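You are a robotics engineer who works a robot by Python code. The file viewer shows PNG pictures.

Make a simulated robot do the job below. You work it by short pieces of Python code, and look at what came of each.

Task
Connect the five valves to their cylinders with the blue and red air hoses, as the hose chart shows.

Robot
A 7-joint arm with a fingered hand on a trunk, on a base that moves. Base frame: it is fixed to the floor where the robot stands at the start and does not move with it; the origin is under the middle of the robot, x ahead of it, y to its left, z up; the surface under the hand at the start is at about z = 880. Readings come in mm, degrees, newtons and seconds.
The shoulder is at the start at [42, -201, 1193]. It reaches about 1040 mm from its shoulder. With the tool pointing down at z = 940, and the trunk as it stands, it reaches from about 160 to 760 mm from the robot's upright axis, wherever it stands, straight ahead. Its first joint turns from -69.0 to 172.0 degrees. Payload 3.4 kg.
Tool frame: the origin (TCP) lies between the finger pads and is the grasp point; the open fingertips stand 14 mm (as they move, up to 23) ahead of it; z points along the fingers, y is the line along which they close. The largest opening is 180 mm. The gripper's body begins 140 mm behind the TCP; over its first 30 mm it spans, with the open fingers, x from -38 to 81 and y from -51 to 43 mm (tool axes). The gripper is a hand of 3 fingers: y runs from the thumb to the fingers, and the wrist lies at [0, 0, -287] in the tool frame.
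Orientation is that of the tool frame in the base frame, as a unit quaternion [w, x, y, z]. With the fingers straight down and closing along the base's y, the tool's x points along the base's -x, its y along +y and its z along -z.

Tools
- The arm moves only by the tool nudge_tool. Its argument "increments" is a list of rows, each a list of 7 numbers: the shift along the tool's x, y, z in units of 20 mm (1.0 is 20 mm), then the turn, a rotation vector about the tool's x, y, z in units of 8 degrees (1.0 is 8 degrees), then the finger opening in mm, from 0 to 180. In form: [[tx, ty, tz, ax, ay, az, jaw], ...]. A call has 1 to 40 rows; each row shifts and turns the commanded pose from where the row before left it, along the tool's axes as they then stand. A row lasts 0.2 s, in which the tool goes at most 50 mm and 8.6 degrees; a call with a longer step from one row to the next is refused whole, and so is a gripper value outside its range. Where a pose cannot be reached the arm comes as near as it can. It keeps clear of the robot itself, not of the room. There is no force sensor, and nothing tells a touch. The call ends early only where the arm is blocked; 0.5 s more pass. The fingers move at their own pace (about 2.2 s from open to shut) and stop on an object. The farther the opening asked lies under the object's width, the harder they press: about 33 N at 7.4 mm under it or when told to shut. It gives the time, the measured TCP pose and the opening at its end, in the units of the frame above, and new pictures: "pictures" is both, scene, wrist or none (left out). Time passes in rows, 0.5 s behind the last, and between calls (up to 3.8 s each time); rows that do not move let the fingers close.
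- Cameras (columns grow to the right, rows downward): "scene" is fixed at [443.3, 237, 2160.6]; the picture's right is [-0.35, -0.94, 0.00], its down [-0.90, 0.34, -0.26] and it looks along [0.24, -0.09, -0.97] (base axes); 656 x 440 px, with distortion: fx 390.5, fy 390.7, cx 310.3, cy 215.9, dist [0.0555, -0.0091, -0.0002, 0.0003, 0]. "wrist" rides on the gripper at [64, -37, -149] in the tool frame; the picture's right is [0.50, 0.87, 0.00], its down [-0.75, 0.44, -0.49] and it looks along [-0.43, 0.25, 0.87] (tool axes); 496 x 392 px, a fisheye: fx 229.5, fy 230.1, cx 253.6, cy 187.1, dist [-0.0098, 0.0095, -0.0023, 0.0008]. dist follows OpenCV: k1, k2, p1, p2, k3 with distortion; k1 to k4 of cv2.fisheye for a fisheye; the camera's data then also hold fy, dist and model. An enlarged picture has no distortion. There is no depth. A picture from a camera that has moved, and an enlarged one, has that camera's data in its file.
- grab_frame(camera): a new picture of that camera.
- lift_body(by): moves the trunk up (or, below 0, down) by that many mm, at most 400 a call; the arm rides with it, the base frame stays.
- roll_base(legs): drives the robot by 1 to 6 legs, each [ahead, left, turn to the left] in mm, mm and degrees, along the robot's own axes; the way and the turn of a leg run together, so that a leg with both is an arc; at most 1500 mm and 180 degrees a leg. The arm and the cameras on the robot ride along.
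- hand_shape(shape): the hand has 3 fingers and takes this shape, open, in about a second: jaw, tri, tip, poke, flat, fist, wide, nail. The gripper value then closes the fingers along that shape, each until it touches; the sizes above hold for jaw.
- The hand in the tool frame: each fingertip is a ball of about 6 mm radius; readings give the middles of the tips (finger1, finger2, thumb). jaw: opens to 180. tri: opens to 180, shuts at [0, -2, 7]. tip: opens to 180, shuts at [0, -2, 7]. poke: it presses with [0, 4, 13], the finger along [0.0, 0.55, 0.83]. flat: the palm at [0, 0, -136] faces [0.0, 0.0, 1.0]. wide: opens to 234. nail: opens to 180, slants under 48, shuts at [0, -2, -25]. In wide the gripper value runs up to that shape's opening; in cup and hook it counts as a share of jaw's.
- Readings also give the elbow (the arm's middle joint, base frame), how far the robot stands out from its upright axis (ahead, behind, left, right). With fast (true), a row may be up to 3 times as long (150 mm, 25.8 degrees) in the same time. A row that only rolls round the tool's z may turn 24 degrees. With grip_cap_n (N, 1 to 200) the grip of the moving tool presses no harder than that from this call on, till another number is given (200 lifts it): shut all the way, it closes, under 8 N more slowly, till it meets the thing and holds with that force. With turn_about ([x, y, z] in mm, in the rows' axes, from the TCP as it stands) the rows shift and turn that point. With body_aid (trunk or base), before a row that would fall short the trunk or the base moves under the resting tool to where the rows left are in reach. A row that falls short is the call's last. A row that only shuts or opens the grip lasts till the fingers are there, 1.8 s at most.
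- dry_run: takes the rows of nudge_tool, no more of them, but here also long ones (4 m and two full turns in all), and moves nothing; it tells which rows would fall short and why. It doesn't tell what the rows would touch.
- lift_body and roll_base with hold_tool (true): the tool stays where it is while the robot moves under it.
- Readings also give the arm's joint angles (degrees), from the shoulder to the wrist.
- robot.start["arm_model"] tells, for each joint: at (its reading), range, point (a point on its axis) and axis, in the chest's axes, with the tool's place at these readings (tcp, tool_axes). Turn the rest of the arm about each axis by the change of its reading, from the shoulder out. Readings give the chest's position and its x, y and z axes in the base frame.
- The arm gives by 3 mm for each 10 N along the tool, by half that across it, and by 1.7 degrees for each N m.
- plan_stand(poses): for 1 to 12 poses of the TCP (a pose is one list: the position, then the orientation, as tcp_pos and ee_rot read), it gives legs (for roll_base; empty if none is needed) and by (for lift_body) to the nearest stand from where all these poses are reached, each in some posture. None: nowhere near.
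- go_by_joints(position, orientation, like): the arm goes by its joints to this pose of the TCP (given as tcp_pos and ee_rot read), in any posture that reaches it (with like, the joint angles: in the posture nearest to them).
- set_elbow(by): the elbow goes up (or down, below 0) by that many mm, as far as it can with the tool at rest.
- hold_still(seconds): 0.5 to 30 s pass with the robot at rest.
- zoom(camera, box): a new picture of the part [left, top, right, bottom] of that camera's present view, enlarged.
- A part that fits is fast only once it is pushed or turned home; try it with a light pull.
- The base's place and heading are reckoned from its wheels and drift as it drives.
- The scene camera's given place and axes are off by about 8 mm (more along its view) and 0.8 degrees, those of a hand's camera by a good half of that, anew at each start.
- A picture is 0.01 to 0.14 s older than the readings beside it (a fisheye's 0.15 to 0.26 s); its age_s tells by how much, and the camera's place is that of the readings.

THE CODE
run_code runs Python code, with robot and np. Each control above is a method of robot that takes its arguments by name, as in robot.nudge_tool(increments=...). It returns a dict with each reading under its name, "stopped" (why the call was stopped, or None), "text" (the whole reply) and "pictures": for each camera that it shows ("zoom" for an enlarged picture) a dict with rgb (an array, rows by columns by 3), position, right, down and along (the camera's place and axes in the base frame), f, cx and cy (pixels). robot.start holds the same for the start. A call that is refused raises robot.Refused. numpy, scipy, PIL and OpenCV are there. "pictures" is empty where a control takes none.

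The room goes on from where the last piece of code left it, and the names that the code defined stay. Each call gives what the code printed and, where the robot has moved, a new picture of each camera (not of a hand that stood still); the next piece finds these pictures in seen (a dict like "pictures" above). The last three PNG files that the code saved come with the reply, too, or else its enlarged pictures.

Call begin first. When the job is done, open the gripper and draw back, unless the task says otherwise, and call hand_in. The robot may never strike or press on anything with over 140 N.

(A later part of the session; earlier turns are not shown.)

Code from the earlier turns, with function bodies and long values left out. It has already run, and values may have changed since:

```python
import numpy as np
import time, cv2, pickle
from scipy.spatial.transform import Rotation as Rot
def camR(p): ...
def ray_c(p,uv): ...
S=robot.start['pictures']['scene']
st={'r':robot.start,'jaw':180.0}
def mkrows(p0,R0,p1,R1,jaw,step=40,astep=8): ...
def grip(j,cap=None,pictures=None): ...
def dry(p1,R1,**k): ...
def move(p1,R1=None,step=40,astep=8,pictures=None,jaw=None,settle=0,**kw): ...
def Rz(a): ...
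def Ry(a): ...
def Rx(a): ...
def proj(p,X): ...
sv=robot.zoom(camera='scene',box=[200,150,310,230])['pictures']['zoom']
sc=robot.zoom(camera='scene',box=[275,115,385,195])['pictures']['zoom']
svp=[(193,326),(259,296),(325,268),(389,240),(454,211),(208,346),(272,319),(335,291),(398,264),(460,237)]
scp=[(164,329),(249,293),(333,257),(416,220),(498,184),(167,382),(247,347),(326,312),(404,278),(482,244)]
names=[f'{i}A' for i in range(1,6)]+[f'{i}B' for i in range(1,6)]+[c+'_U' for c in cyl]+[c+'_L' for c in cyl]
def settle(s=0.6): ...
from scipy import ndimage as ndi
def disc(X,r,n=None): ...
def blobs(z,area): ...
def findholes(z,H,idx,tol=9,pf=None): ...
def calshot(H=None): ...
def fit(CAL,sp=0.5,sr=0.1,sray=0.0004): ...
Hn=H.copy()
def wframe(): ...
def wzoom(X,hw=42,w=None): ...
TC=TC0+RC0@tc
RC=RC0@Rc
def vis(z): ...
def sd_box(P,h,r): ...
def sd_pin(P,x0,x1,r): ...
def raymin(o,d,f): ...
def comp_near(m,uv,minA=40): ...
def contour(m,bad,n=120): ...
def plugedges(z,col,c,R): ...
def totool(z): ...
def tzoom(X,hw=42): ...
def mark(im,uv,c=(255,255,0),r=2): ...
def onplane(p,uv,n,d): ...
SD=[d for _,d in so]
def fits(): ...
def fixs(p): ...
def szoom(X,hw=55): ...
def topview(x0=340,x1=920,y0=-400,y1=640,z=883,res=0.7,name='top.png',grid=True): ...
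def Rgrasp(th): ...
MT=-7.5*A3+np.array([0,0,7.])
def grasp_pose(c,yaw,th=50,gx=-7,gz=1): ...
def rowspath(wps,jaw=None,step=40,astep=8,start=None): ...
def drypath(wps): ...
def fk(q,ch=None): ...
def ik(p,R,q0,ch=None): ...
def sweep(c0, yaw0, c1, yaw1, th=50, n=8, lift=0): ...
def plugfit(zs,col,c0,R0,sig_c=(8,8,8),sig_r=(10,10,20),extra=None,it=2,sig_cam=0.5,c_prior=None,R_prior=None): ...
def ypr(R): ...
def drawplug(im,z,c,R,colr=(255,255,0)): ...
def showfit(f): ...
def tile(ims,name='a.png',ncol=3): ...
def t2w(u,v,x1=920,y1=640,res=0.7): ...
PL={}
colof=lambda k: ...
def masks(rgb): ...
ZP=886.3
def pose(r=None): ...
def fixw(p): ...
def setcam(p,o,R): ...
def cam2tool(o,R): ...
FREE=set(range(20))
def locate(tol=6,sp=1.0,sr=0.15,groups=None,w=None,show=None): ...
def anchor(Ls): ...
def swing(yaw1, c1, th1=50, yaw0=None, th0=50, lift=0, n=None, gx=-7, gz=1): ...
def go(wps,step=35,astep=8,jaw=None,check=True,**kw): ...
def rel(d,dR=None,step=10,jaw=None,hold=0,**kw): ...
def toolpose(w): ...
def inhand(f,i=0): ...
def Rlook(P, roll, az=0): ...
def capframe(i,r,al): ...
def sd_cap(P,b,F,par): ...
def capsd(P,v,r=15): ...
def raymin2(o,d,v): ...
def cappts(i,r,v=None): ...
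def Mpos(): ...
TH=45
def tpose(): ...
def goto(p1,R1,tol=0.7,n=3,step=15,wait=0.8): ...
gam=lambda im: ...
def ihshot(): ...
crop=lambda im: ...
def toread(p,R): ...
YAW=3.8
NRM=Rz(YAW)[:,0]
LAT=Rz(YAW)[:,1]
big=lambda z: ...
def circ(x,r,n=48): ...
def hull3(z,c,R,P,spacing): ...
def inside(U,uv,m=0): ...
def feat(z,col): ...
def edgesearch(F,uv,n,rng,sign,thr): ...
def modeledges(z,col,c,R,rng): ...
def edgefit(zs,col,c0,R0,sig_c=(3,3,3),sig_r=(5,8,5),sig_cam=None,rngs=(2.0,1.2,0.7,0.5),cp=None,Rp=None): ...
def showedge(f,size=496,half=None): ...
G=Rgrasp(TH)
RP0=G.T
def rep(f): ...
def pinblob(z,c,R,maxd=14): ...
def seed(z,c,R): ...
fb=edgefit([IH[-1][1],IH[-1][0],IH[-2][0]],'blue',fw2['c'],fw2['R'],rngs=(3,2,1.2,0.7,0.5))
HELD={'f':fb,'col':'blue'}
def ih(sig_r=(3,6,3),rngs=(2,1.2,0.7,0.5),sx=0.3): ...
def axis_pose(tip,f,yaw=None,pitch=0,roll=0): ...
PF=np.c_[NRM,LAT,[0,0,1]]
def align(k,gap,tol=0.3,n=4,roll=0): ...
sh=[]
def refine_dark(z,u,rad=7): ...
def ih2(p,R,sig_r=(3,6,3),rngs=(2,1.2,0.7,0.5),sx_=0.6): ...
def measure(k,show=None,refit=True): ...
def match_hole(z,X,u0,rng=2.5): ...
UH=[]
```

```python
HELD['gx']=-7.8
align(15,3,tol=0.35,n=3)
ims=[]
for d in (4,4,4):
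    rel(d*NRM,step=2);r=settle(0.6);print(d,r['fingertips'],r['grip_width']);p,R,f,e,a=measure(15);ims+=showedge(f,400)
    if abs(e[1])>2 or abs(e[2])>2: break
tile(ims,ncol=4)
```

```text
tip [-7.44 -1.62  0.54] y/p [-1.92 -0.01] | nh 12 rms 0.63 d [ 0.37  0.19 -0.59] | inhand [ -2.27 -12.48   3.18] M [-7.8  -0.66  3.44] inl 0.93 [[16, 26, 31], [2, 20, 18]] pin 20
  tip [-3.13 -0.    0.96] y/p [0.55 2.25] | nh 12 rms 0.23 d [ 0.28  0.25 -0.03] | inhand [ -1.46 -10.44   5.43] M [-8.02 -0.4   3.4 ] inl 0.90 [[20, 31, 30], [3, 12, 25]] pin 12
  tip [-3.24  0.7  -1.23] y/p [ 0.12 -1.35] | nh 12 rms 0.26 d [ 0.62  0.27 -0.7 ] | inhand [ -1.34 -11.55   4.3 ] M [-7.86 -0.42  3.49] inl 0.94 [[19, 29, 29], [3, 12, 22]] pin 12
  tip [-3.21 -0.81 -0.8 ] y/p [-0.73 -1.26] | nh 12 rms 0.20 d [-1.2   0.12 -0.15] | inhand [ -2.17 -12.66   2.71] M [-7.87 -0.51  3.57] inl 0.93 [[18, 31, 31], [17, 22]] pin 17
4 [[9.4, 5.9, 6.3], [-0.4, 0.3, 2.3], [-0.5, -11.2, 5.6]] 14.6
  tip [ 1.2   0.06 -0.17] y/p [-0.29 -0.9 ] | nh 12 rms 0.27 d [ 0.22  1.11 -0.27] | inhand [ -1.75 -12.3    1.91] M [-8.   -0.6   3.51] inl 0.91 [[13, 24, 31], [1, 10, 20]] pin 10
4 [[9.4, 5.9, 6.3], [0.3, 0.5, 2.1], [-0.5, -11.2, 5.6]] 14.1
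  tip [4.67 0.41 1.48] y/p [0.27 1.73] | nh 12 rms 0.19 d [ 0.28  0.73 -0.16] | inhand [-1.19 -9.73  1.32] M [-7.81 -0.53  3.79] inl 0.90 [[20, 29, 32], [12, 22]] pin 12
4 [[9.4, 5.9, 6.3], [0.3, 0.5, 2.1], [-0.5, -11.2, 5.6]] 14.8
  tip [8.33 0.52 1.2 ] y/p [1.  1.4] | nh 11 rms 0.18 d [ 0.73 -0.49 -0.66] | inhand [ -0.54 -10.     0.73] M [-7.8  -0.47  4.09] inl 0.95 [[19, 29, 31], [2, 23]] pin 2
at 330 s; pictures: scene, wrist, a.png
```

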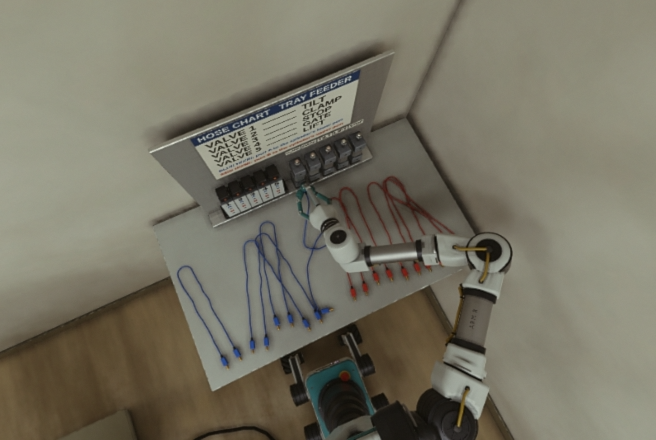

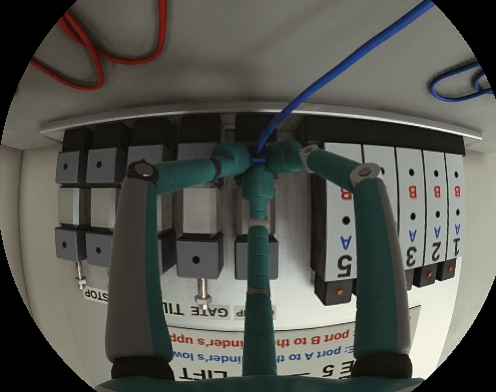

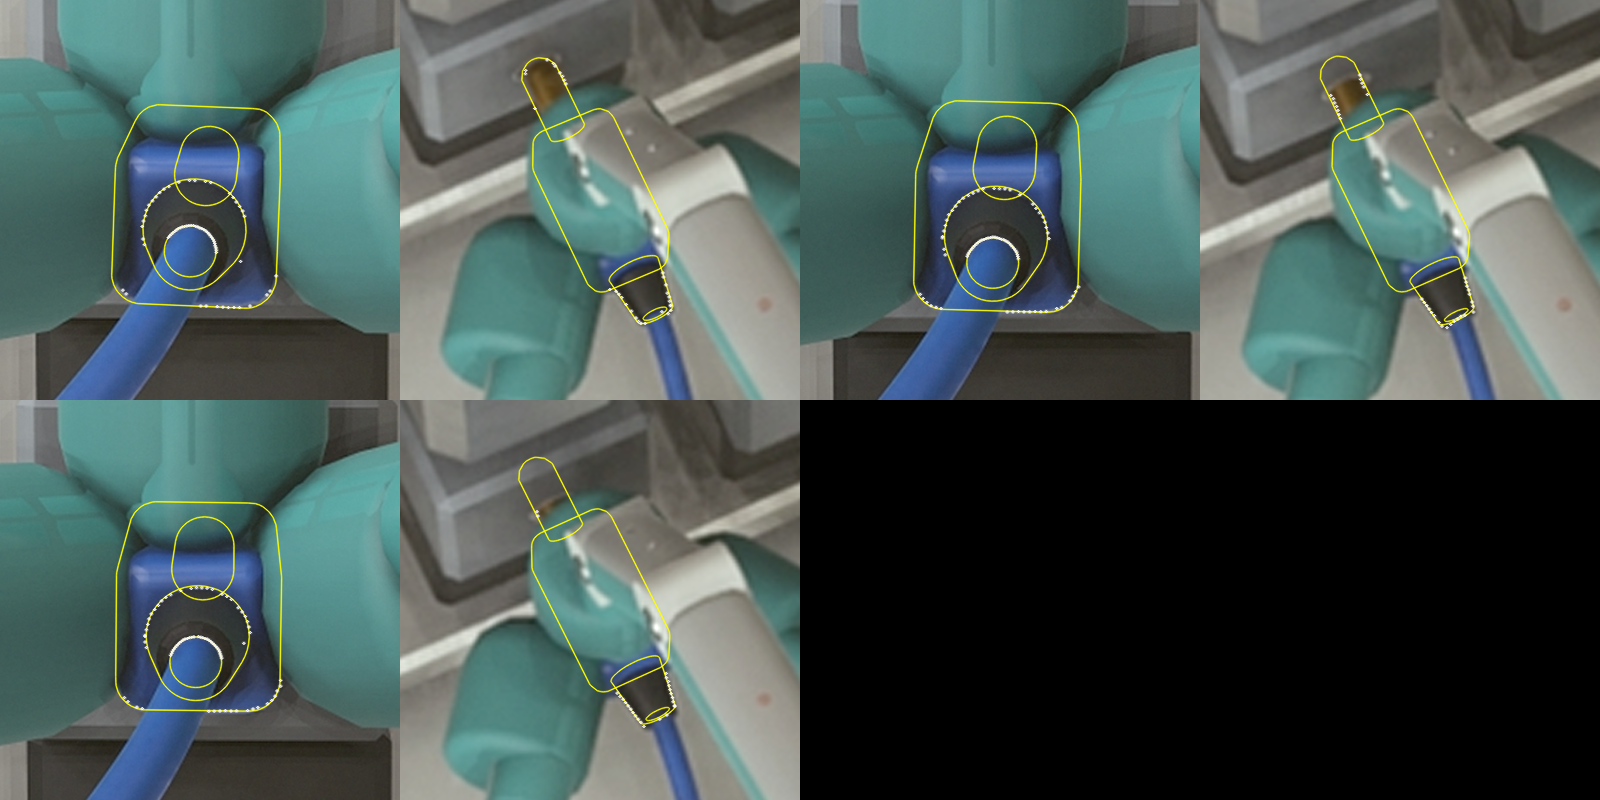

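```python
ims=[]
for d in (2,2,2,2,2):
    rel(d*NRM,step=2);r=settle(0.6);print(d,r['fingertips'],r['grip_width']);p,R,f,e,a=measure(15);print('   M rel hole',(p+R@MT-Hn[15])@PF);ims+=showedge(f,400)
    if e[0]>12.5 and len(ims)>=8: break
tile(ims,ncol=4)
```

```text
2 [[10.2, 4.6, 6.0], [1.1, -1.3, 2.4], [-0.5, -11.2, 5.6]] 15.1
  tip [8.92 0.76 0.42] y/p [ 0.91 -0.03] | nh 10 rms 0.26 d [0.24 0.51 0.08] | inhand [ -0.6  -11.36  -1.33] M [-7.47 -0.47  4.34] inl 0.91 [[18, 28, 31], [1, 22]] pin 0
   M rel hole [-24.54  -0.14   4.78]
2 [[9.9, 5.5, 6.3], [1.8, -0.9, 1.0], [-0.5, -11.2, 5.6]] 15.6
  tip [9.73 1.29 0.58] y/p [1.63 0.86] | nh 10 rms 0.24 d [ 1.12  0.11 -0.88] | inhand [  0.13 -10.45  -2.12] M [-7.33 -0.45  4.49] inl 0.95 [[18, 28, 30], [20]] pin 0
   M rel hole [-23.64   0.07   4.58]
2 [[11.2, 4.7, 5.9], [1.8, -0.9, 1.0], [-0.5, -11.2, 5.6]] 15.6
  tip [10.45  0.84  0.41] y/p [0.96 0.01] | nh 10 rms 0.24 d [ 0.27 -1.13  0.15] | inhand [ -0.54 -11.28  -2.8 ] M [-7.15 -0.36  4.6 ] inl 0.94 [[13, 30, 32], [1, 21]] pin 0
   M rel hole [-22.69   0.14   5.01]
2 [[11.1, 3.9, 5.8], [1.8, -0.9, 1.0], [-0.5, -11.2, 5.6]] 15.7
  tip [11.39  1.25  0.16] y/p [ 1.56 -0.47] | nh 11 rms 0.84 d [-0.   -1.32  0.07] | inhand [  0.1  -11.75  -3.52] M [-6.9  -0.47  4.68] inl 0.96 [[15, 27, 30], [1, 23]] pin 0
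   M rel hole [-21.45   0.18   5.13]
2 [[11.1, 3.9, 5.8], [1.8, -0.9, 1.0], [-0.5, -11.2, 5.6]] 15.6
  tip [14.41  1.23 -0.15] y/p [ 1.58 -1.03] | nh 11 rms 0.17 d [-0.24 -0.04 -0.41] | inhand [  0.13 -12.34  -2.36] M [-7.08 -0.32  4.77] inl 0.94 [[16, 29, 30], [2, 23]] pin 0
   M rel hole [-18.57   0.21   5.23]
at 338 s; pictures: scene, wrist, a.png
```

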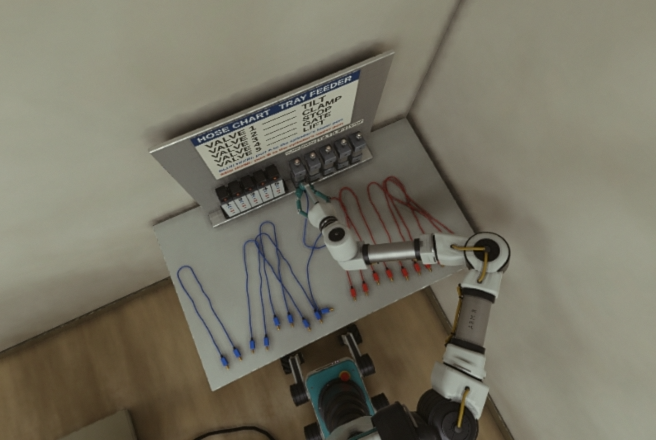

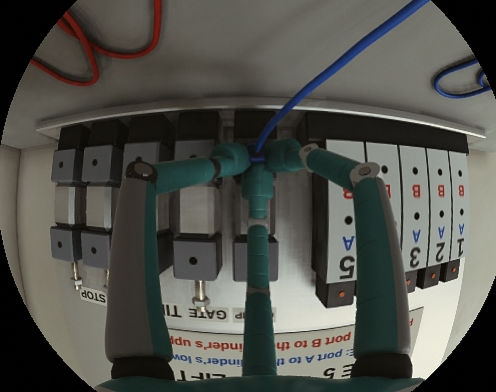

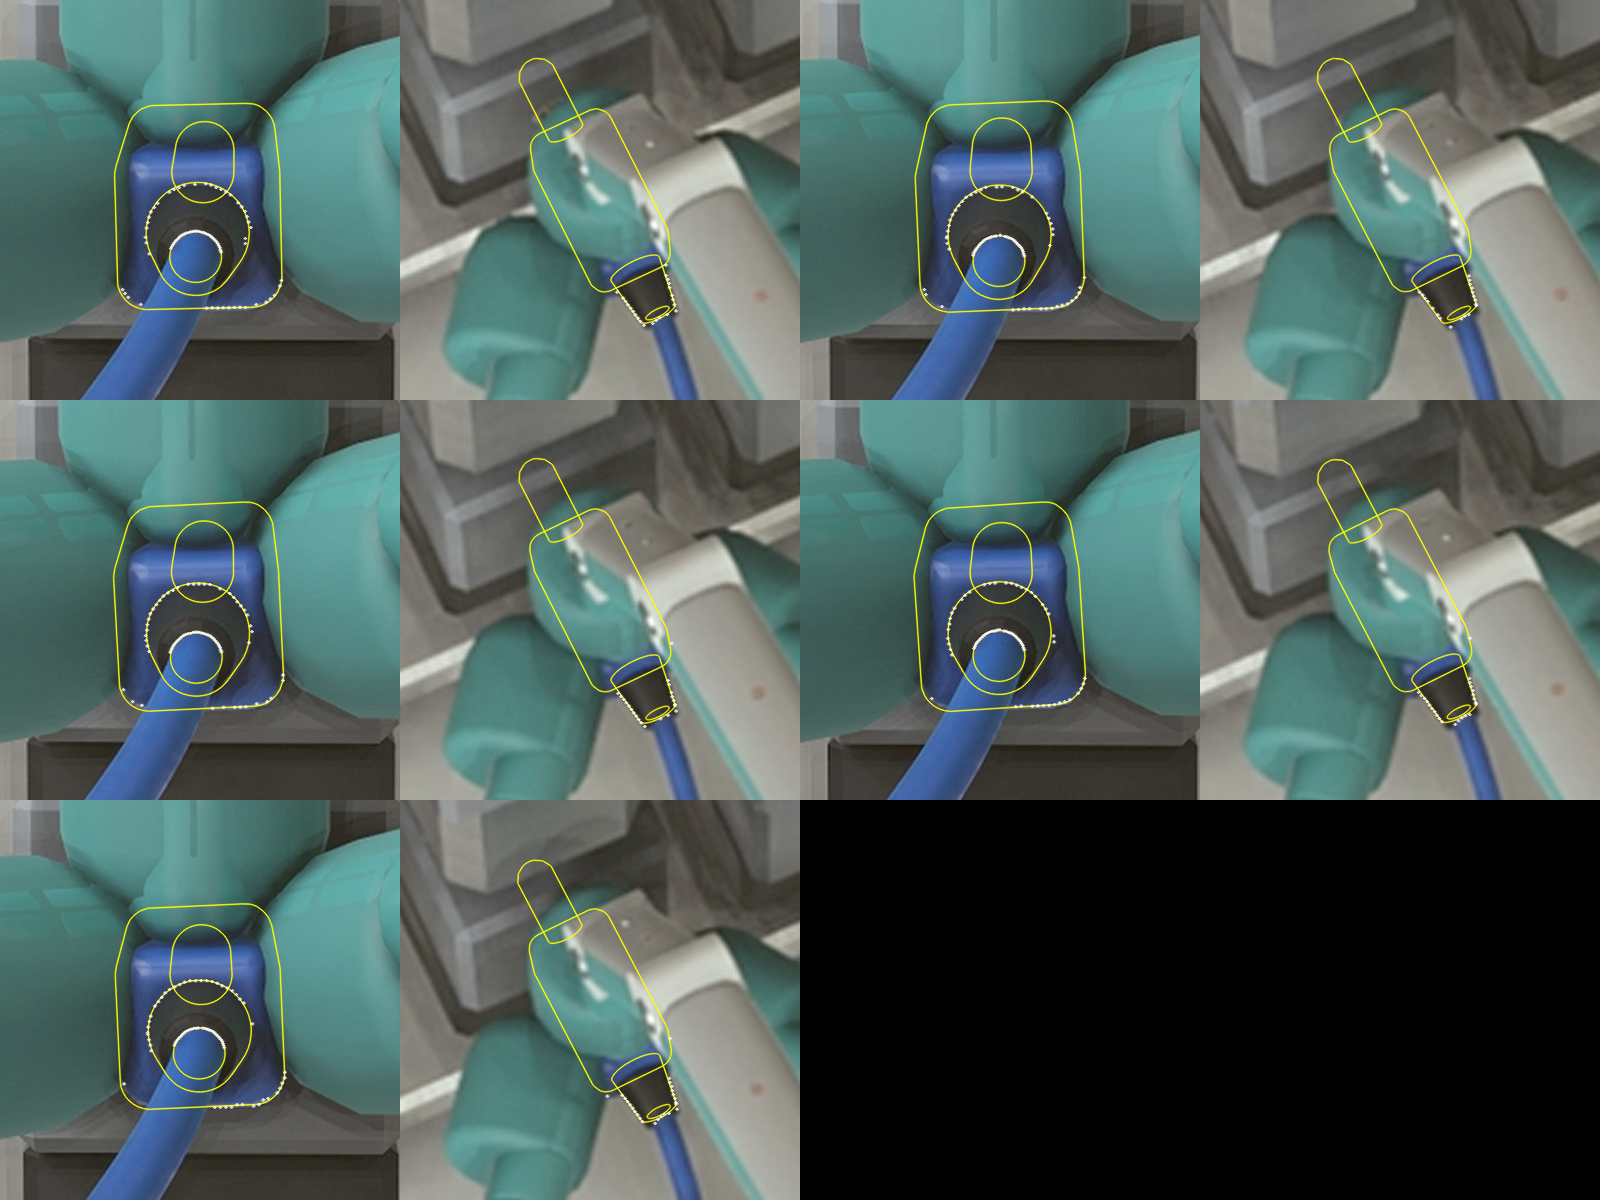

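```python
for d in (2,-4,-3,-2):
    rel(d*NRM,step=2);r=settle(0.6);print(d,r['fingertips'],r['grip_width']);p,R,f,e,a=measure(15);print('   M rel hole',(p+R@MT-Hn[15])@PF)
tile(showedge(f,400),ncol=4)
```

```text
2 [[11.8, 4.9, 6.3], [1.8, -0.9, 1.0], [-0.5, -11.2, 5.6]] 15.6
  tip [15.09  1.09 -0.22] y/p [ 1.68 -1.21] | nh 11 rms 0.20 d [0.63 0.1  0.74] | inhand [  0.2  -12.49  -3.56] M [-7.05 -0.41  4.78] inl 0.97 [[12, 31, 30], [2, 20]] pin 0
   M rel hole [-17.84   0.02   5.28]
-4 [[9.9, 5.1, 6.2], [0.1, -1.2, 2.3], [-0.5, -11.2, 5.6]] 15.4
  tip [15.   0.9 -0.5] y/p [ 1.42 -1.17] | nh 11 rms 0.27 d [ 0.65 -0.78  0.24] | inhand [ -0.09 -12.59  -1.63] M [-7.56 -0.28  4.7 ] inl 0.94 [[15, 26, 31], [1, 20]] pin 0
   M rel hole [-18.45  -0.07   4.89]
-3 [[9.9, 5.1, 6.2], [0.7, 0.3, 2.0], [-0.5, -11.2, 5.6]] 15.1
  tip [14.53  0.86  0.6 ] y/p [1.49 1.79] | nh 11 rms 0.20 d [-0.74  0.25  0.06] | inhand [ 0.05 -9.71 -1.95] M [-7.62 -0.39  4.3 ] inl 0.92 [[21, 30, 32], [1, 23]] pin 0
   M rel hole [-19.2   -0.26   3.86]
-2 [[10.1, 6.0, 6.0], [0.7, 0.3, 2.0], [-0.5, -11.2, 5.6]] 14.9
  tip [14.47  1.08  0.34] y/p [1.82 1.75] | nh 11 rms 0.17 d [-0.12  0.16 -0.29] | inhand [ 0.33 -9.85 -3.34] M [-8.15 -0.82  4.15] inl 0.95 [[16, 33, 32], [21]] pin 0
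   M rel hole [-19.76  -0.58   3.49]
at 344 s; pictures: scene, wrist, a.png
```

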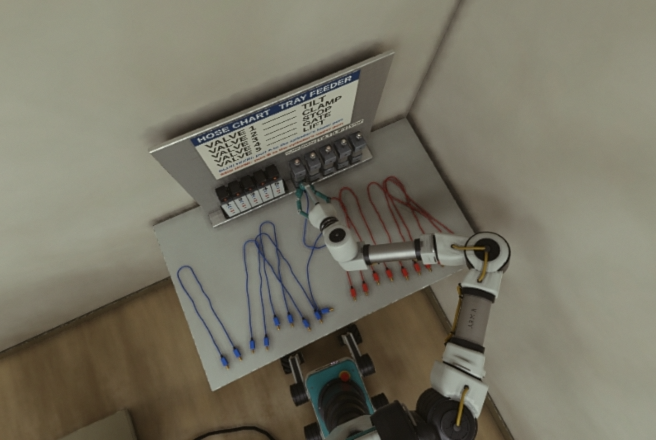

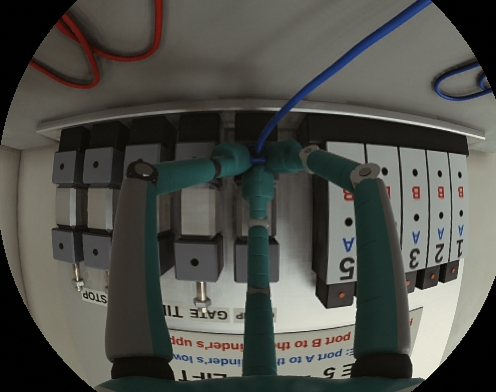

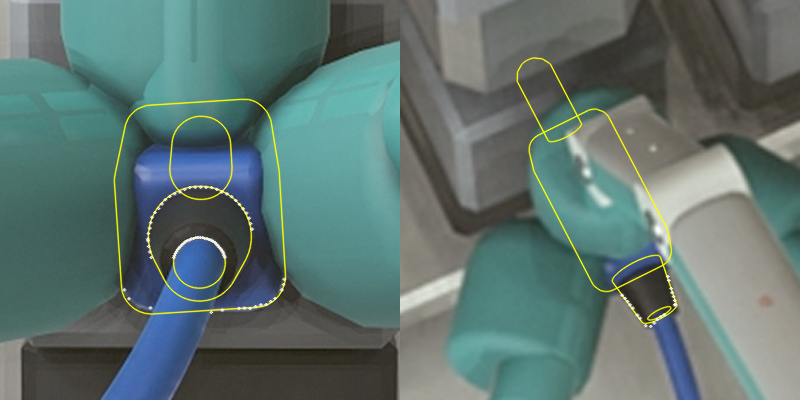

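```python
rel(2.5*NRM,step=2);r=grip(26);r=settle(0.5);print(r['fingertips'])
rel(-12*NRM+[0,0,14],step=6);rel(-40*NRM+[0,0,50],step=15);settle(1)
FREE.discard(15)
def seat(k,col,wrist=True):
    c=Hn[k]-12*NRM;zs=[szoom(c)]
    if wrist:
        L=locate(tol=4,sp=0.8,sr=0.1);z=wzoom(c,42,L['w']);zs.insert(0,setcam(z,L['o'],L['R']))
    f=edgefit(zs,col,c,PF,sig_c=(3,0.5,0.5),sig_r=(30,2,2),sig_cam=[0.15]*len(zs),rngs=(3,2,1.2,0.7))
    print(names[k],'tip',(f['c']+26*f['R'][:,0]-Hn[k])@PF,ypr(PF.T@f['R']),f['inl'],f['n']);return f
f=seat(15,'blue');tile(showedge(f))
go([grasp_pose([720,130,1080],YAW,TH)]);settle()
topview(x0=340,x1=920,y0=-100,y1=500,res=0.6);
```

```text
[[15.8, 10.3, 7.3], [-16.7, 9.1, 7.5], [-0.5, -19.4, 6.8]]
CLAMP_L tip [14.03  0.31 -0.3 ] [ 0.26  1.38 -0.07] 0.9180327868852459 [{'body': 98, 'base': 27, 'hose': 28}, {'body': 8, 'pin': 1, 'boot': 21}]
at 354 s; pictures: scene, wrist, a.png, top.png
```

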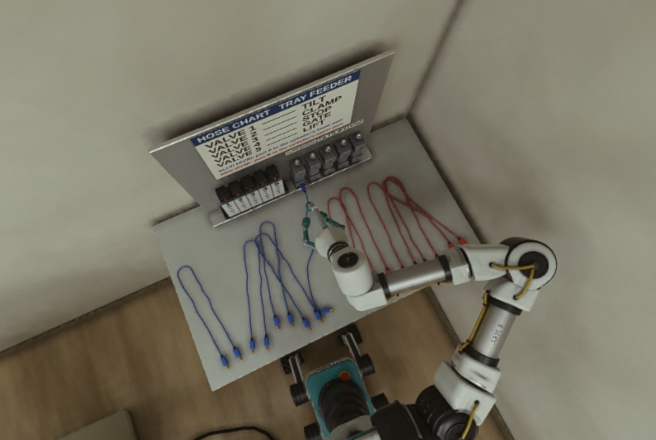

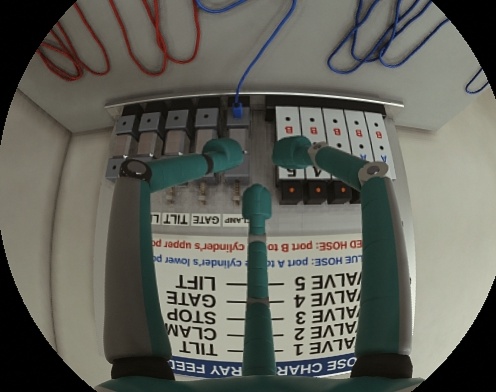

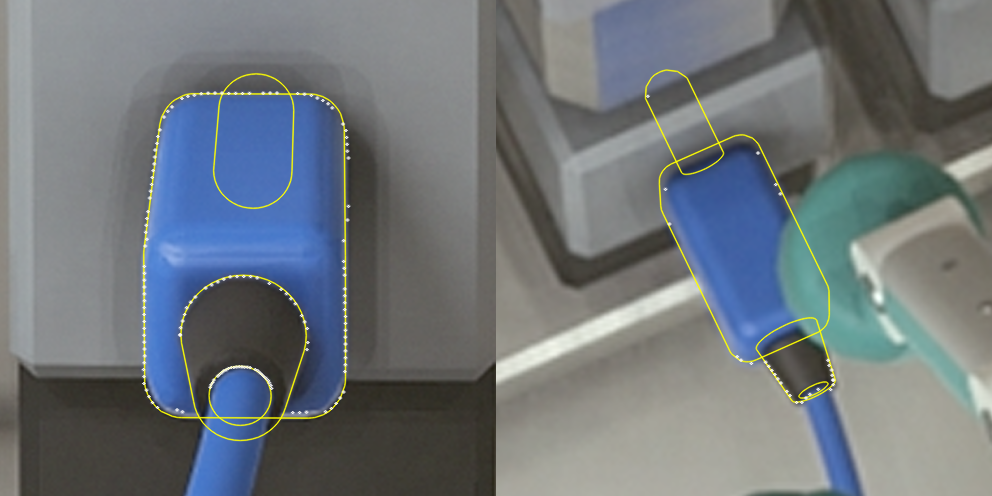

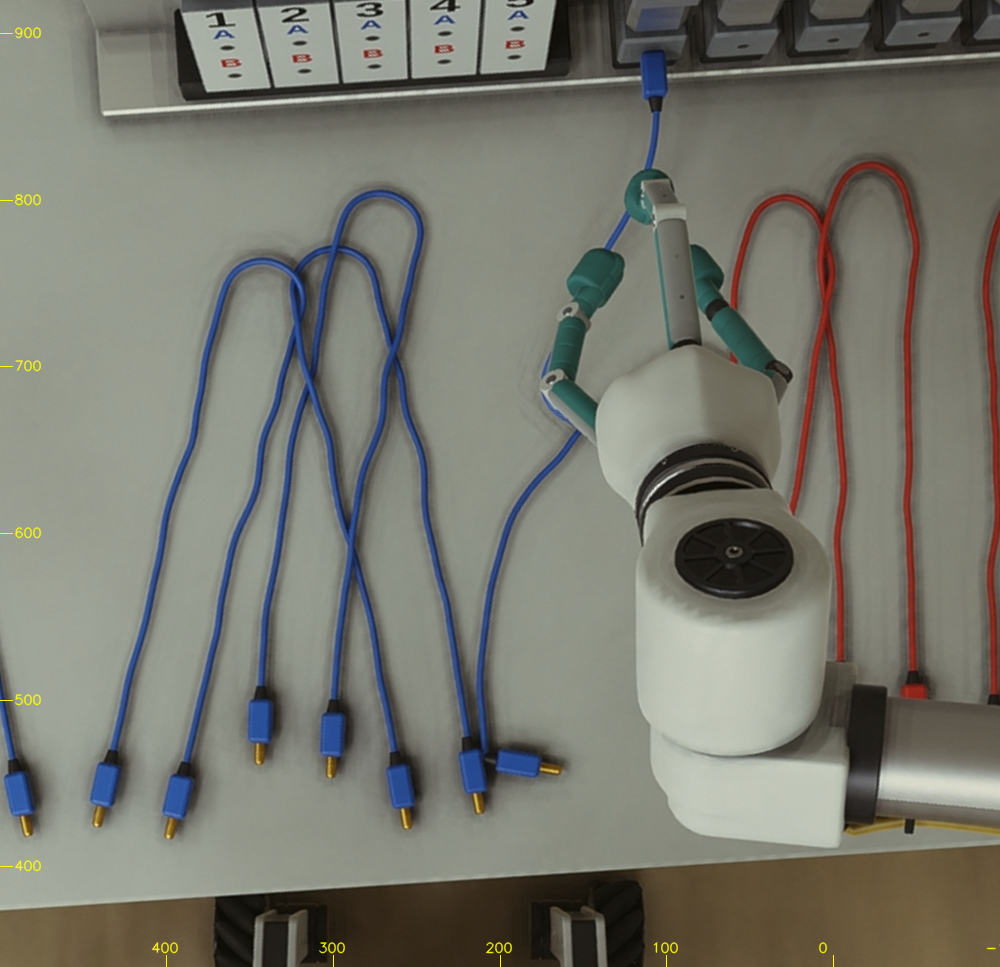

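```python
def scenefit(c,yaw,col):
    c=np.r_[c[0],c[1],ZP];z=szoom(c)
    g=plugfit([z],col,c,Rz(yaw),sig_c=(8,8,0.05),sig_r=(0.1,0.1,20),sig_cam=0.01)
    y=ypr(g['R'])[0];y=yaw+(y-yaw+180)%360-180
    print('scene fit',g['c'],round(y,1),round(g['inl'],2),g['n']);return g['c'],y,g
def curyaw(th=None):
    y=ypr(pose()[1]@Rgrasp(th or TH).T)[0];ref=st.get('yaw',0)
    return ref+(y-ref+180)%360-180
def swingto(yaw,c,lift=0,step=35,astep=8,jaw=None,check=True):
    r=go(swing(yaw,c,th1=TH,th0=TH,yaw0=curyaw(),lift=lift),step=step,astep=astep,jaw=jaw,check=check);st['yaw']=yaw;return r
def pregrasp(c,yaw,col,h=90,jaw=24):
    swingto(yaw,c+[0,0,h],jaw=jaw);settle(0.6)
    goto(*grasp_pose(c+[0,0,35],yaw,TH),tol=1.0,n=2)
    z=wzoom(c,42);d=Rz(yaw)[:,0]
    f=edgefit([z],col,c+2.0*d,Rz(yaw),sig_c=(2.0,3,0.3),sig_r=(0.5,0.5,2),rngs=(4,2.5,1.2,0.7),sig_cam=[0.02])
    print('wrist fit',(f['c']-c)@Rz(yaw),ypr(Rz(yaw).T@f['R']),round(f['inl'],2),f['n'],st['r']['joint angles'])
    return f
def grasp(f,c,yaw,col,gx=-7.2,gz=2.0,roll=0):
    e=(f['c']-c)@Rz(yaw);cg=c+Rz(yaw)@[0.5*e[0]+0.5*1.8,e[1],0]
    # steer by the same camera reading that the fit used
    p,R=toolpose(f['zs'][0]);p2,_,_=tpose();p[2]=p2[2]
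    p1,R1=grasp_pose(cg+[0,0,12],yaw,TH,gx,gz)
    if roll: M=p1+R1@MT;R1=Rz(yaw)@Rx(roll)@Rz(-yaw)@R1;p1=M-R1@MT
    rel(p1-p,R1@R.T,step=8);settle(0.7)
    z=wzoom(c,42);g=edgefit([z],col,f['c'],Rz(yaw),sig_c=(0.7,3,1),sig_r=(0.5,0.5,1),rngs=(3,2,1.2,0.7),sig_cam=[0.02])
    p,R=toolpose(z);m=(p+R@MT-g['c'])@Rz(yaw);zz=0.6*(p+R@MT)[2]+0.4*(pose()[0]+R@MT)[2]-c[2];zz=0.5*zz+0.25*m[2]+0.25*(12+gz)
    print('above: M',m,'z',round(zz,1),round(g['inl'],2))
    lat=np.clip(-m[1]-0.3,-2,2) if g['inl']>0.7 else 0
    rel(Rz(yaw)@[0,lat,0]+[0,0,gz-zz],step=4);r=settle(0.6);z2=tzoom([0,0,7],45);print('down',Mpos()[0][2]-c[2],Mpos()[1][2]-c[2],r['fingertips'])
    grip(11,cap=40);r=settle(0.5)
    rel([0,0,12],step=4);r=settle(0.6);print('held',r['grip_width'],r['fingertips'])
    R0=RP0@Ry(5);HELD.update(col=col,gx=-7.6,f=dict(c=MT-R0@np.array([-7.6,-0.8,2.5]),R=R0),hist=[])
    h=ih(rngs=(3,2,1.2,0.7,0.5));print(rep(h))
    return [gam(z2['rgb'][::-1,::-1])]+showedge(h)
st['yaw']=YAW
c,yaw,g=scenefit(PL['b6'][0],PL['b6'][1],'blue')
f=pregrasp(c,yaw,'blue');tile(showedge(f))
```

```text
scene fit [479.37 300.67 886.3 ] 177.8 0.97 164
wrist fit [ 1.85  1.3  -0.83] [-0.21  0.07 -0.11] 0.77 [{'body': 101, 'pin': 12, 'base': 25, 'hose': 27}] [90.8, 15.8, -86.7, 92.0, 131.3, -99.9, -156.6]
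at 363 s; pictures: scene, wrist, a.png
```

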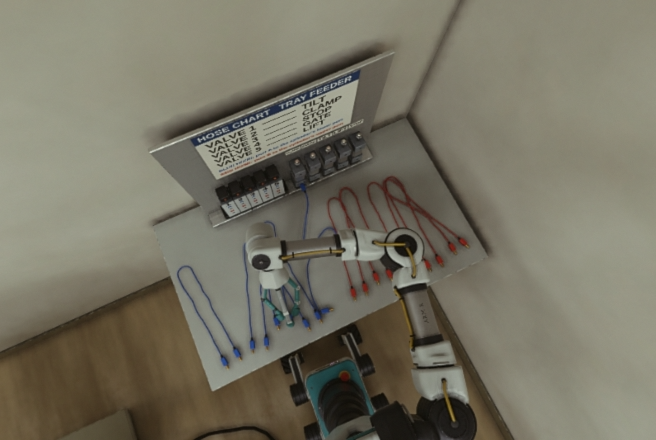

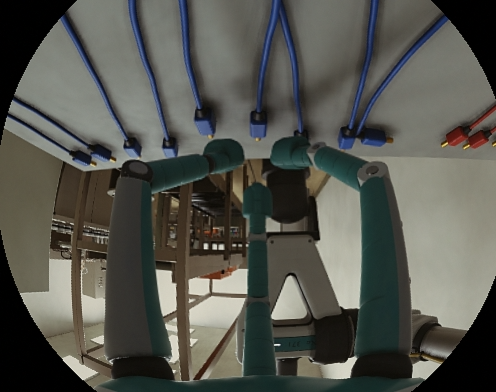

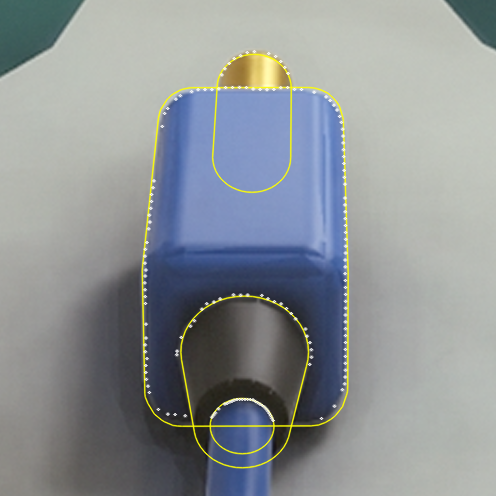

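```python
tile(grasp(f,c,yaw,'blue'))
```

```text
above: M [-9.29  0.17 15.18] z 14.4 0.77
down 2.647351531198183 3.245586100318974 [[16.2, 8.7, 7.3], [-16.6, 9.1, 6.6], [0.0, -16.7, 7.4]]
held 15.4 [[12.3, 4.0, 6.5], [-2.2, 1.9, 4.3], [0.1, -10.7, 6.4]]
{'M_in_plug': array([-8.17, -0.54,  2.24]), 'ypr': array([  0.72, -16.06,  -5.  ]), 'tip': array([ 32.2 ,   0.74, -11.64]), 'inl': 0.69, 'sd': array([0.15, 0.17, 0.29, 1.62, 0.24, 0.53]), 'n': [{'body': 24, 'base': 20, 'hose': 31}]}
at 370 s; pictures: scene, wrist, a.png
```

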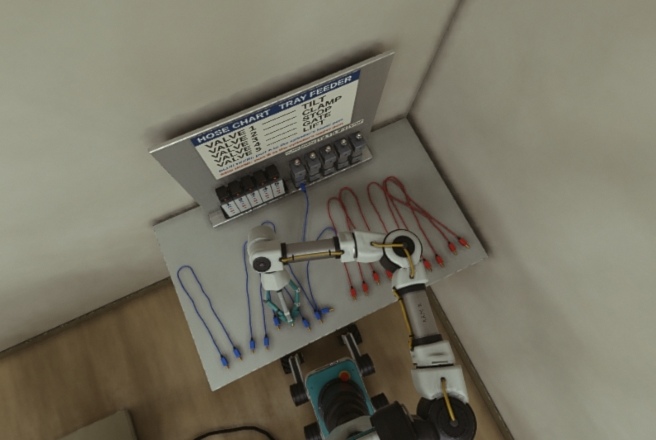

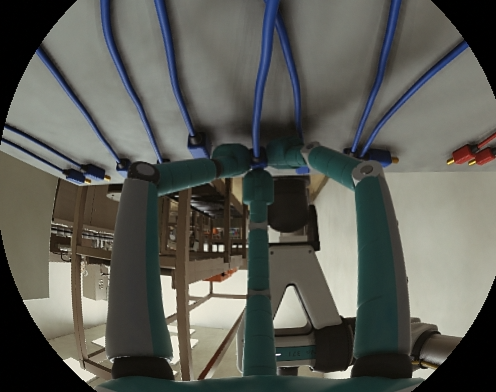

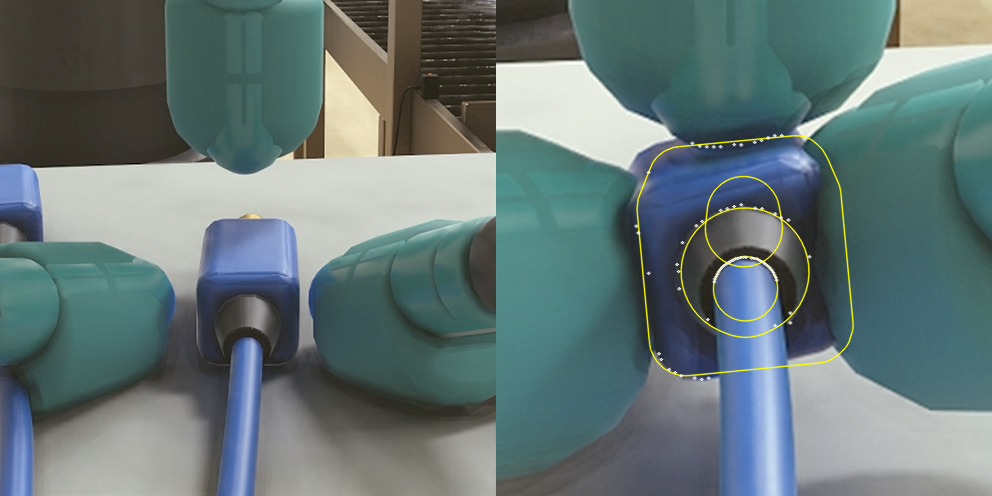

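```python
def score(g):
    s=0
    for z,d,(Es,sc) in zip(g['zs'],g['dc'],g['E']):
        for X,e,nn,kind in Es:
            r_=((proj(z,g['c']-d+X@g['R'].T)-e)*nn).sum(1)/(0.3+0.08*sc);s+=np.exp(-0.5*r_**2).sum()*(0.5 if kind=='hose' else 1)
    return s
def ihmulti(p=None,R=None,rolls=(-24,-12,0,12,24),pits=(6,13)):
    z=totool(tzoom([0,0,10],42));best=None
    for ro in rolls:
        for pi in pits:
            R0=RP0@Ry(pi);c0=MT-R0@np.array([HELD['gx'],-0.7,3.0]);R0=R0@Rx(ro)
            g=edgefit([z],HELD['col'],c0,R0,sig_c=(0.3,2,2),sig_r=(8,6,3),rngs=(2.5,1.2,0.7,0.5));s=score(g)
            if best is None or s>best[0]: best=(s,g)
    HELD['f']=best[1];print('multi',round(best[0]),rep(best[1]));return best[1]
def carry(k,gap=45,up=20,h=70,lift=20):
    rel([0,0,h],step=14)
    swingto(YAW,Hn[k]-(gap+26+25)*NRM+[0,0,up+25],lift=lift,step=28,astep=7)
    go([axis_pose(Hn[k]-gap*NRM+[0,0,up],dict(c=MT-RP0@Ry(10)@np.array([-7.6,-0.7,3]),R=RP0@Ry(10)))],step=15,astep=5);r=settle(1);print(r['fingertips'],r['joint angles'],r['elbow'])
    return ihmulti()
f=carry(16);p,R,f2,e,a=measure(16);tile(showedge(f)+showedge(f2))
```

```text
[[10.4, 7.2, 6.3], [-2.4, 1.8, 3.3], [0.2, -11.1, 4.8]] [94.3, 57.4, -109.2, 127.0, 20.4, -63.4, 29.8] [381.8, -262.2, 1184.9]
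multi 43 {'M_in_plug': array([-7.72, -1.31,  1.18]), 'ypr': array([ -1.98, -17.6 , -10.8 ]), 'tip': array([ 31.73,  -0.02, -11.54]), 'inl': 0.76, 'sd': array([0.15, 0.14, 0.28, 1.46, 0.23, 0.52]), 'n': [{'body': 30, 'base': 26, 'hose': 29}]}
  tip [-46.55   0.41  18.54] y/p [-1.98 -7.76] | nh 13 rms 0.16 d [ 0.49 -0.03 -0.64] | inhand [ -1.84 -17.56 -11.92] M [-6.68 -1.31  1.06] inl 0.80 [[27, 32, 30], [4, 9, 20]] pin 9
at 381 s; pictures: scene, wrist, a.png
```

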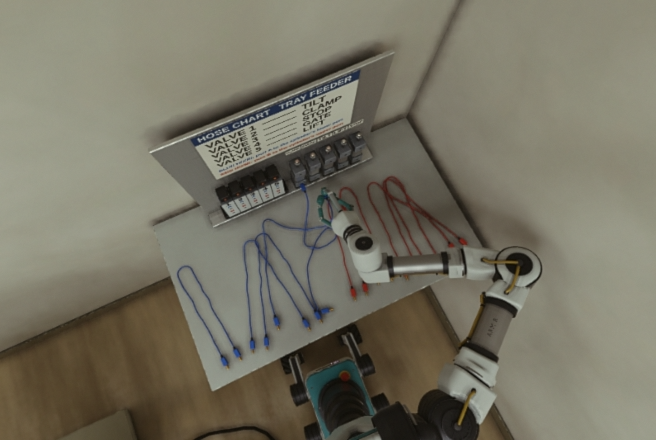

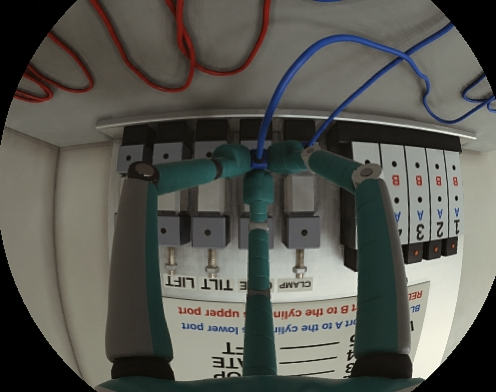

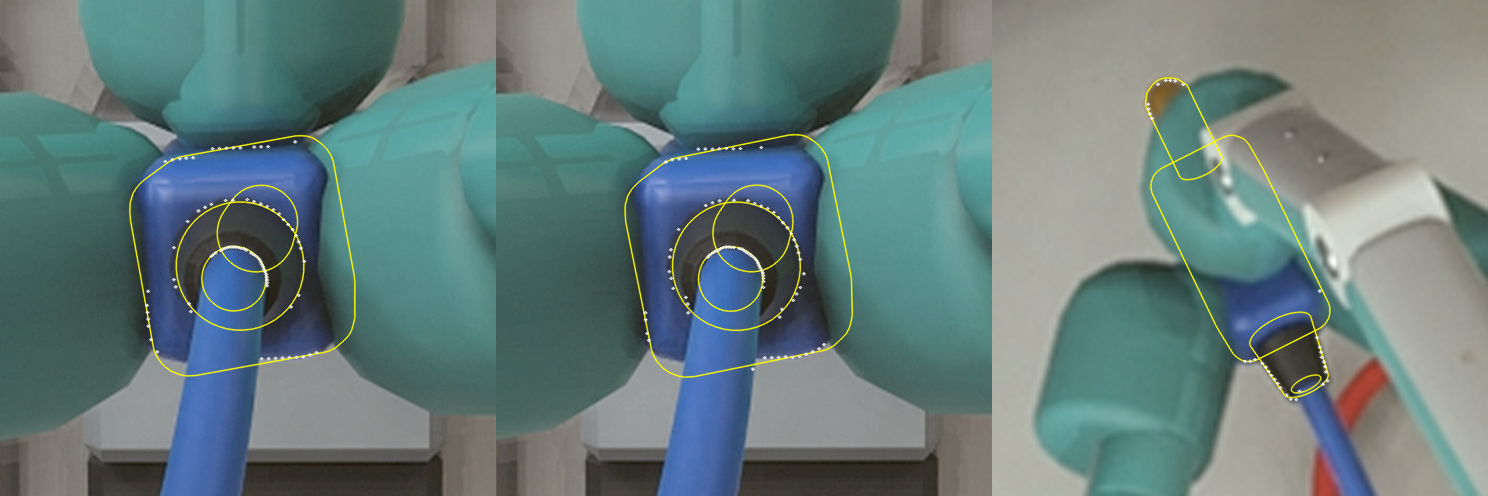

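```python
_me=modeledges
def modeledges(z,col,c,R,rng):
    Es,sc_=_me(z,col,c,R,rng)
    if z.get('inhand'):
        out=[]
        for X,e,nn,kind in Es:
            k=(nn[:,1]<-0.45) if kind=='body' else np.ones(len(X),bool)
            if kind!='pin' and k.any(): out.append((X[k],e[k],nn[k],kind))
        Es=out
    return Es,sc_
def totool(z):
    z=dict(z);z['position']=TC.copy();z['right'],z['down'],z['along']=RC.T;z['inhand']=True;return z
f=ihmulti();p,R,f2,e,a=measure(16);p,R,f2,e,a=measure(16);tile(showedge(f)+showedge(f2))
```

```text
multi 51 {'M_in_plug': array([-7.67, -1.56,  0.87]), 'ypr': array([  0.07, -15.37,  -1.43]), 'tip': array([32.23,  1.58, -9.8 ]), 'inl': 0.95, 'sd': array([0.16, 0.17, 0.29, 1.36, 0.43, 0.57]), 'n': [{'body': 14, 'base': 32, 'hose': 30}]}
  tip [-45.67   1.8   20.07] y/p [-0.28 -5.65] | nh 12 rms 0.17 d [ 0.48 -0.03 -0.65] | inhand [ -0.08 -15.46  -2.27] M [-7.35 -1.53  0.83] inl 0.91 [[14, 38, 32], [5, 3, 23]] pin 3
  tip [-45.62   1.84  20.16] y/p [-0.22 -5.52] | nh 12 rms 0.16 d [ 0.48 -0.02 -0.65] | inhand [ -0.02 -15.33  -1.89] M [-7.39 -1.54  0.81] inl 0.94 [[16, 36, 32], [4, 2, 21]] pin 2
at 381 s; pictures: a.png
```

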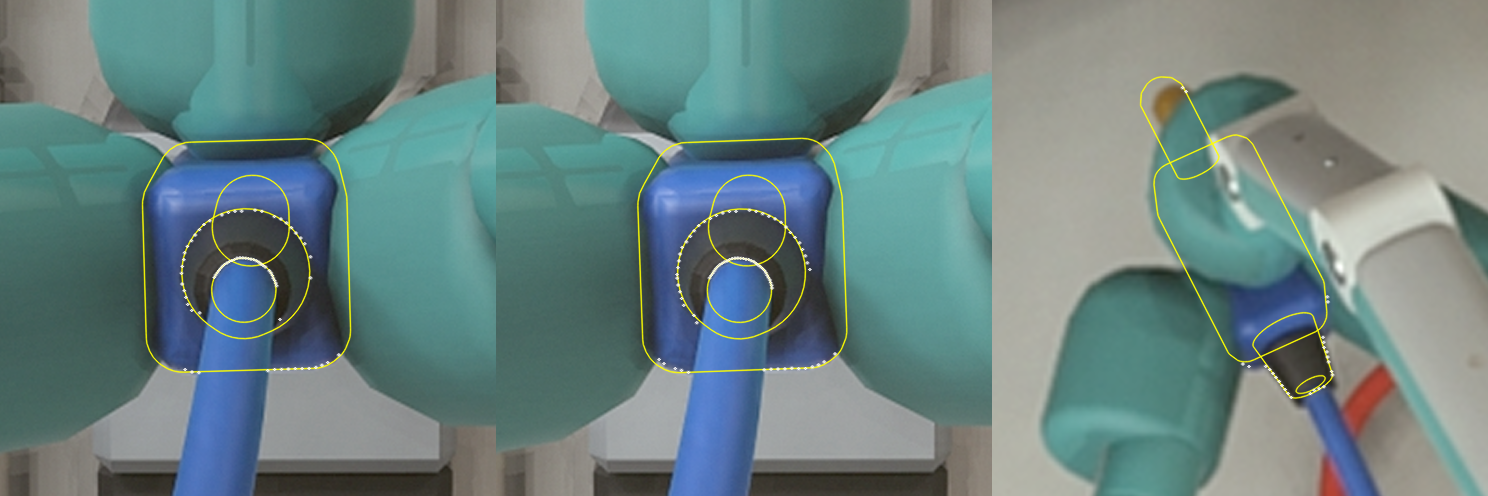

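```python
def ih2(p,R,sig_r=(4,6,4),rngs=(2.5,1.5,0.9,0.6),sx_=1.2):
    f=HELD['f'];z=totool(tzoom([0,0,10],42));zs=szoom(p+R@f['c']);zt=setcam(zs,(zs['position']-p)@R,R.T@camR(zs))
    g=edgefit([z,zt],HELD['col'],f['c'],f['R'],sig_c=(sx_,2,2),sig_r=sig_r,rngs=rngs,sig_cam=[0.02,0.15]);HELD['f']=g
    HELD['gx']=float(((MT-g['c'])@g['R'])[0]);return g
def smooth(f):
    # average the pitch over the last fits, turning about the plug's rear face
    h=HELD['hist'];h.append(ypr(G@f['R'])[1]);d=np.mean(h[-3:])-h[-1]
    b=G.T[:,1];R=Rot.from_rotvec(-b*np.radians(d)).as_matrix()@f['R'];piv=f['c']-15*f['R'][:,0]
    return dict(c=piv+15*R[:,0],R=R)
def align(k,gap,tol=0.45,n=4,roll=0,gain=0.85):
    for i in range(n+1):
        p,R,f,e,a=measure(k);g=smooth(f)
        e=(p+R@(g['c']+26*g['R'][:,0])-Hn[k])@PF;a=ypr(PF.T@R@g['R'])
        if (np.hypot(e[1],e[2])<tol and abs(e[0]+gap)<1.0 and np.abs(a[:2]).max()<1.5) or i==n: break
        p1,R1=axis_pose(Hn[k]-gap*NRM,g,roll=roll)
        if np.abs(a[:2]).max()<1.0 and i>0: R1=R;p1=p-PF@(e+[gap,0,0])*gain
        rel(p1-p,R1@R.T,step=7);settle(0.8)
    print('aligned',e,a[:2]);return e
align(16,12,n=2);tile(showedge(HELD['f']))
```

```text
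tip [-45.76   1.74  20.28] y/p [-0.32 -5.43] | nh 13 rms 0.23 d [ 0.48 -0.06 -0.64] | inhand [ -0.12 -15.23  -1.43] M [-7.25 -1.51  0.79] inl 0.89 [[14, 36, 31], [5, 2, 21]] pin 2
  tip [-13.11  -1.25  -1.61] y/p [-0.81 -2.34] | nh 9 rms 0.16 d [ 0.72  0.82 -1.35] | inhand [ -1.09 -17.59  -2.73] M [-6.86 -1.45  0.91] inl 0.87 [[12, 38, 30], [6, 21]] pin 6
  tip [-12.34   0.97  -0.83] y/p [ 0.72 -1.13] | nh 9 rms 0.19 d [ 0.61  0.86 -0.6 ] | inhand [ -0.55 -17.43  -4.14] M [-6.34 -1.35  0.88] inl 0.87 [[14, 35, 29], [4, 9, 22]] pin 9
aligned [-12.33   0.97  -0.35] [ 0.71 -0.45]
at 386 s; pictures: scene, wrist, a.png
```

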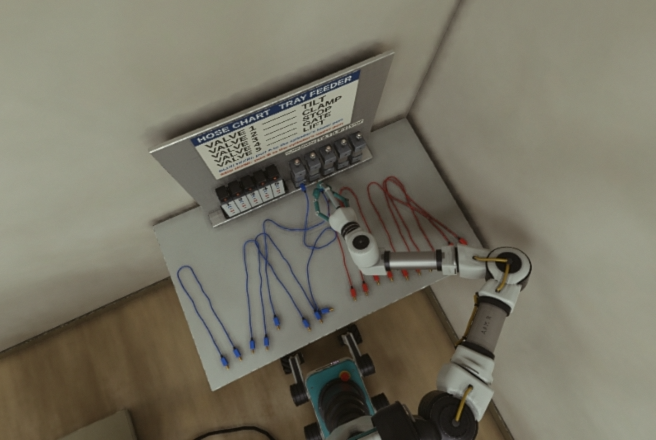

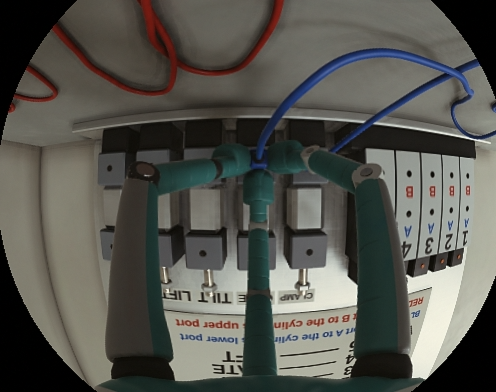

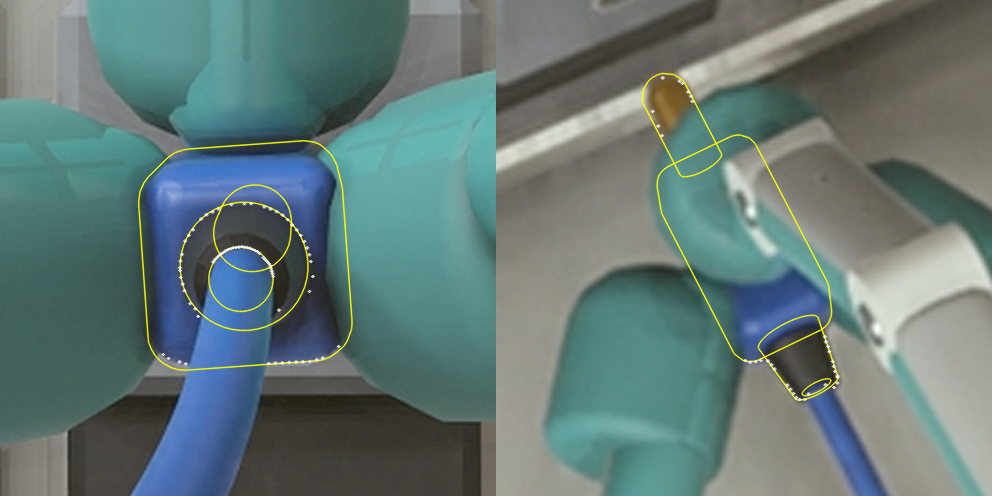

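```python
def push(k,e0):
    cmd=e0[0];d=6.5-cmd;rel(d*NRM,step=2);cmd+=d;settle(0.5)
    p,R,f,e,a=measure(k)
    if e[0]<3.8: print('NOT ENTERED');return False
    m0=(p+R@MT-Hn[k])@PF
    rel(13*NRM,step=2);cmd+=13;settle(0.6)
    for i in range(4):
        p,R,f,e,a=measure(k,refit=False);adv=((p+R@MT-Hn[k])@PF-m0)[0];p,R,f,e,a=measure(k);print('  cmd',round(cmd,1),'hand advanced',round(adv,1),st['r']['fingertips'])
        if e[0]>13.3 or i==3: break
        rel(2*NRM,step=2);cmd+=2;settle(0.6)
    if e[0]<13.0: print('NOT HOME');st['cmd']=cmd;return False
    rel((12-cmd)*NRM,step=3);settle(0.6);p,R,f,e,a=measure(k);print('  pull test depth',round(e[0],1))
    st['cmd']=12
    return e[0]>12.8
def release(k,jaw=25):
    rel((14.3-st['cmd'])*NRM,step=3);grip(jaw);settle(0.5)
    rel(-12*NRM+[0,0,14],step=6);rel(-45*NRM+[0,0,50],step=15);settle(0.8);FREE.discard(k)
    return showedge(seat(k,HELD['col']))
e=align(16,3,n=3);ims=showedge(HELD['f'])
ok=push(16,e);ims+=showedge(HELD['f'])
if ok: ims+=release(16)
tile(ims,ncol=4)
```

```text
tip [-12.62   0.52  -1.17] y/p [ 0.13 -1.58] | nh 9 rms 0.17 d [ 0.61  0.87 -0.6 ] | inhand [ -1.17 -17.87  -6.76] M [-6.06 -1.26  0.92] inl 0.92 [[12, 41, 31], [3, 18, 17]] pin 18
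  tip [-2.89  0.08  0.11] y/p [-0.09 -0.54] | nh 10 rms 0.21 d [ 0.45 -0.05 -0.86] | inhand [ -1.28 -17.97  -7.14] M [-6.19 -1.46  0.75] inl 0.93 [[11, 40, 29], [2, 13, 19]] pin 13
aligned [-2.89  0.08  0.26] [-0.09 -0.33]
  tip [ 5.06  0.05 -1.99] y/p [-0.01 -4.  ] | nh 9 rms 0.30 d [-0.29 -0.11 -0.33] | inhand [ -1.25 -21.41  -6.42] M [-6.15 -1.37  1.39] inl 0.90 [[13, 35, 30], [4, 5, 24]] pin 5
  tip [14.5   0.17 -1.49] y/p [ 0.06 -4.08] | nh 9 rms 0.25 d [ 0.66 -0.38  0.05] | inhand [ -1.25 -21.41  -6.42] M [-6.15 -1.37  1.39] inl 0.90 [[13, 35, 30], [4, 5, 24]] pin 5
  tip [13.48  0.56 -0.98] y/p [ 1.19 -2.96] | nh 9 rms 0.24 d [ 0.66 -0.38  0.04] | inhand [ -0.04 -20.28  -3.39] M [-5.1  -1.09  1.63] inl 0.93 [[12, 38, 32], [5, 23]] pin 0
  cmd 19.5 hand advanced 9.4 [[10.7, 5.9, 6.2], [-1.3, 0.5, 3.2], [0.3, -10.7, 5.1]]
  tip [12.84 -0.19 -0.86] y/p [ 0.34 -2.96] | nh 9 rms 0.25 d [ 0.47  1.24 -1.18] | inhand [ -0.89 -20.42  -3.66] M [-5.61 -1.04  1.59] inl 0.95 [[16, 38, 31], [1, 21]] pin 0
  pull test depth 12.8
GATE_L tip [13.24  0.46 -0.84] [ 1.15 -1.99 -3.37] 0.8288288288288288 [{'body': 104, 'base': 34, 'hose': 30}, {'body': 32, 'pin': 1, 'boot': 21}]
at 401 s; pictures: scene, wrist, a.png
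```

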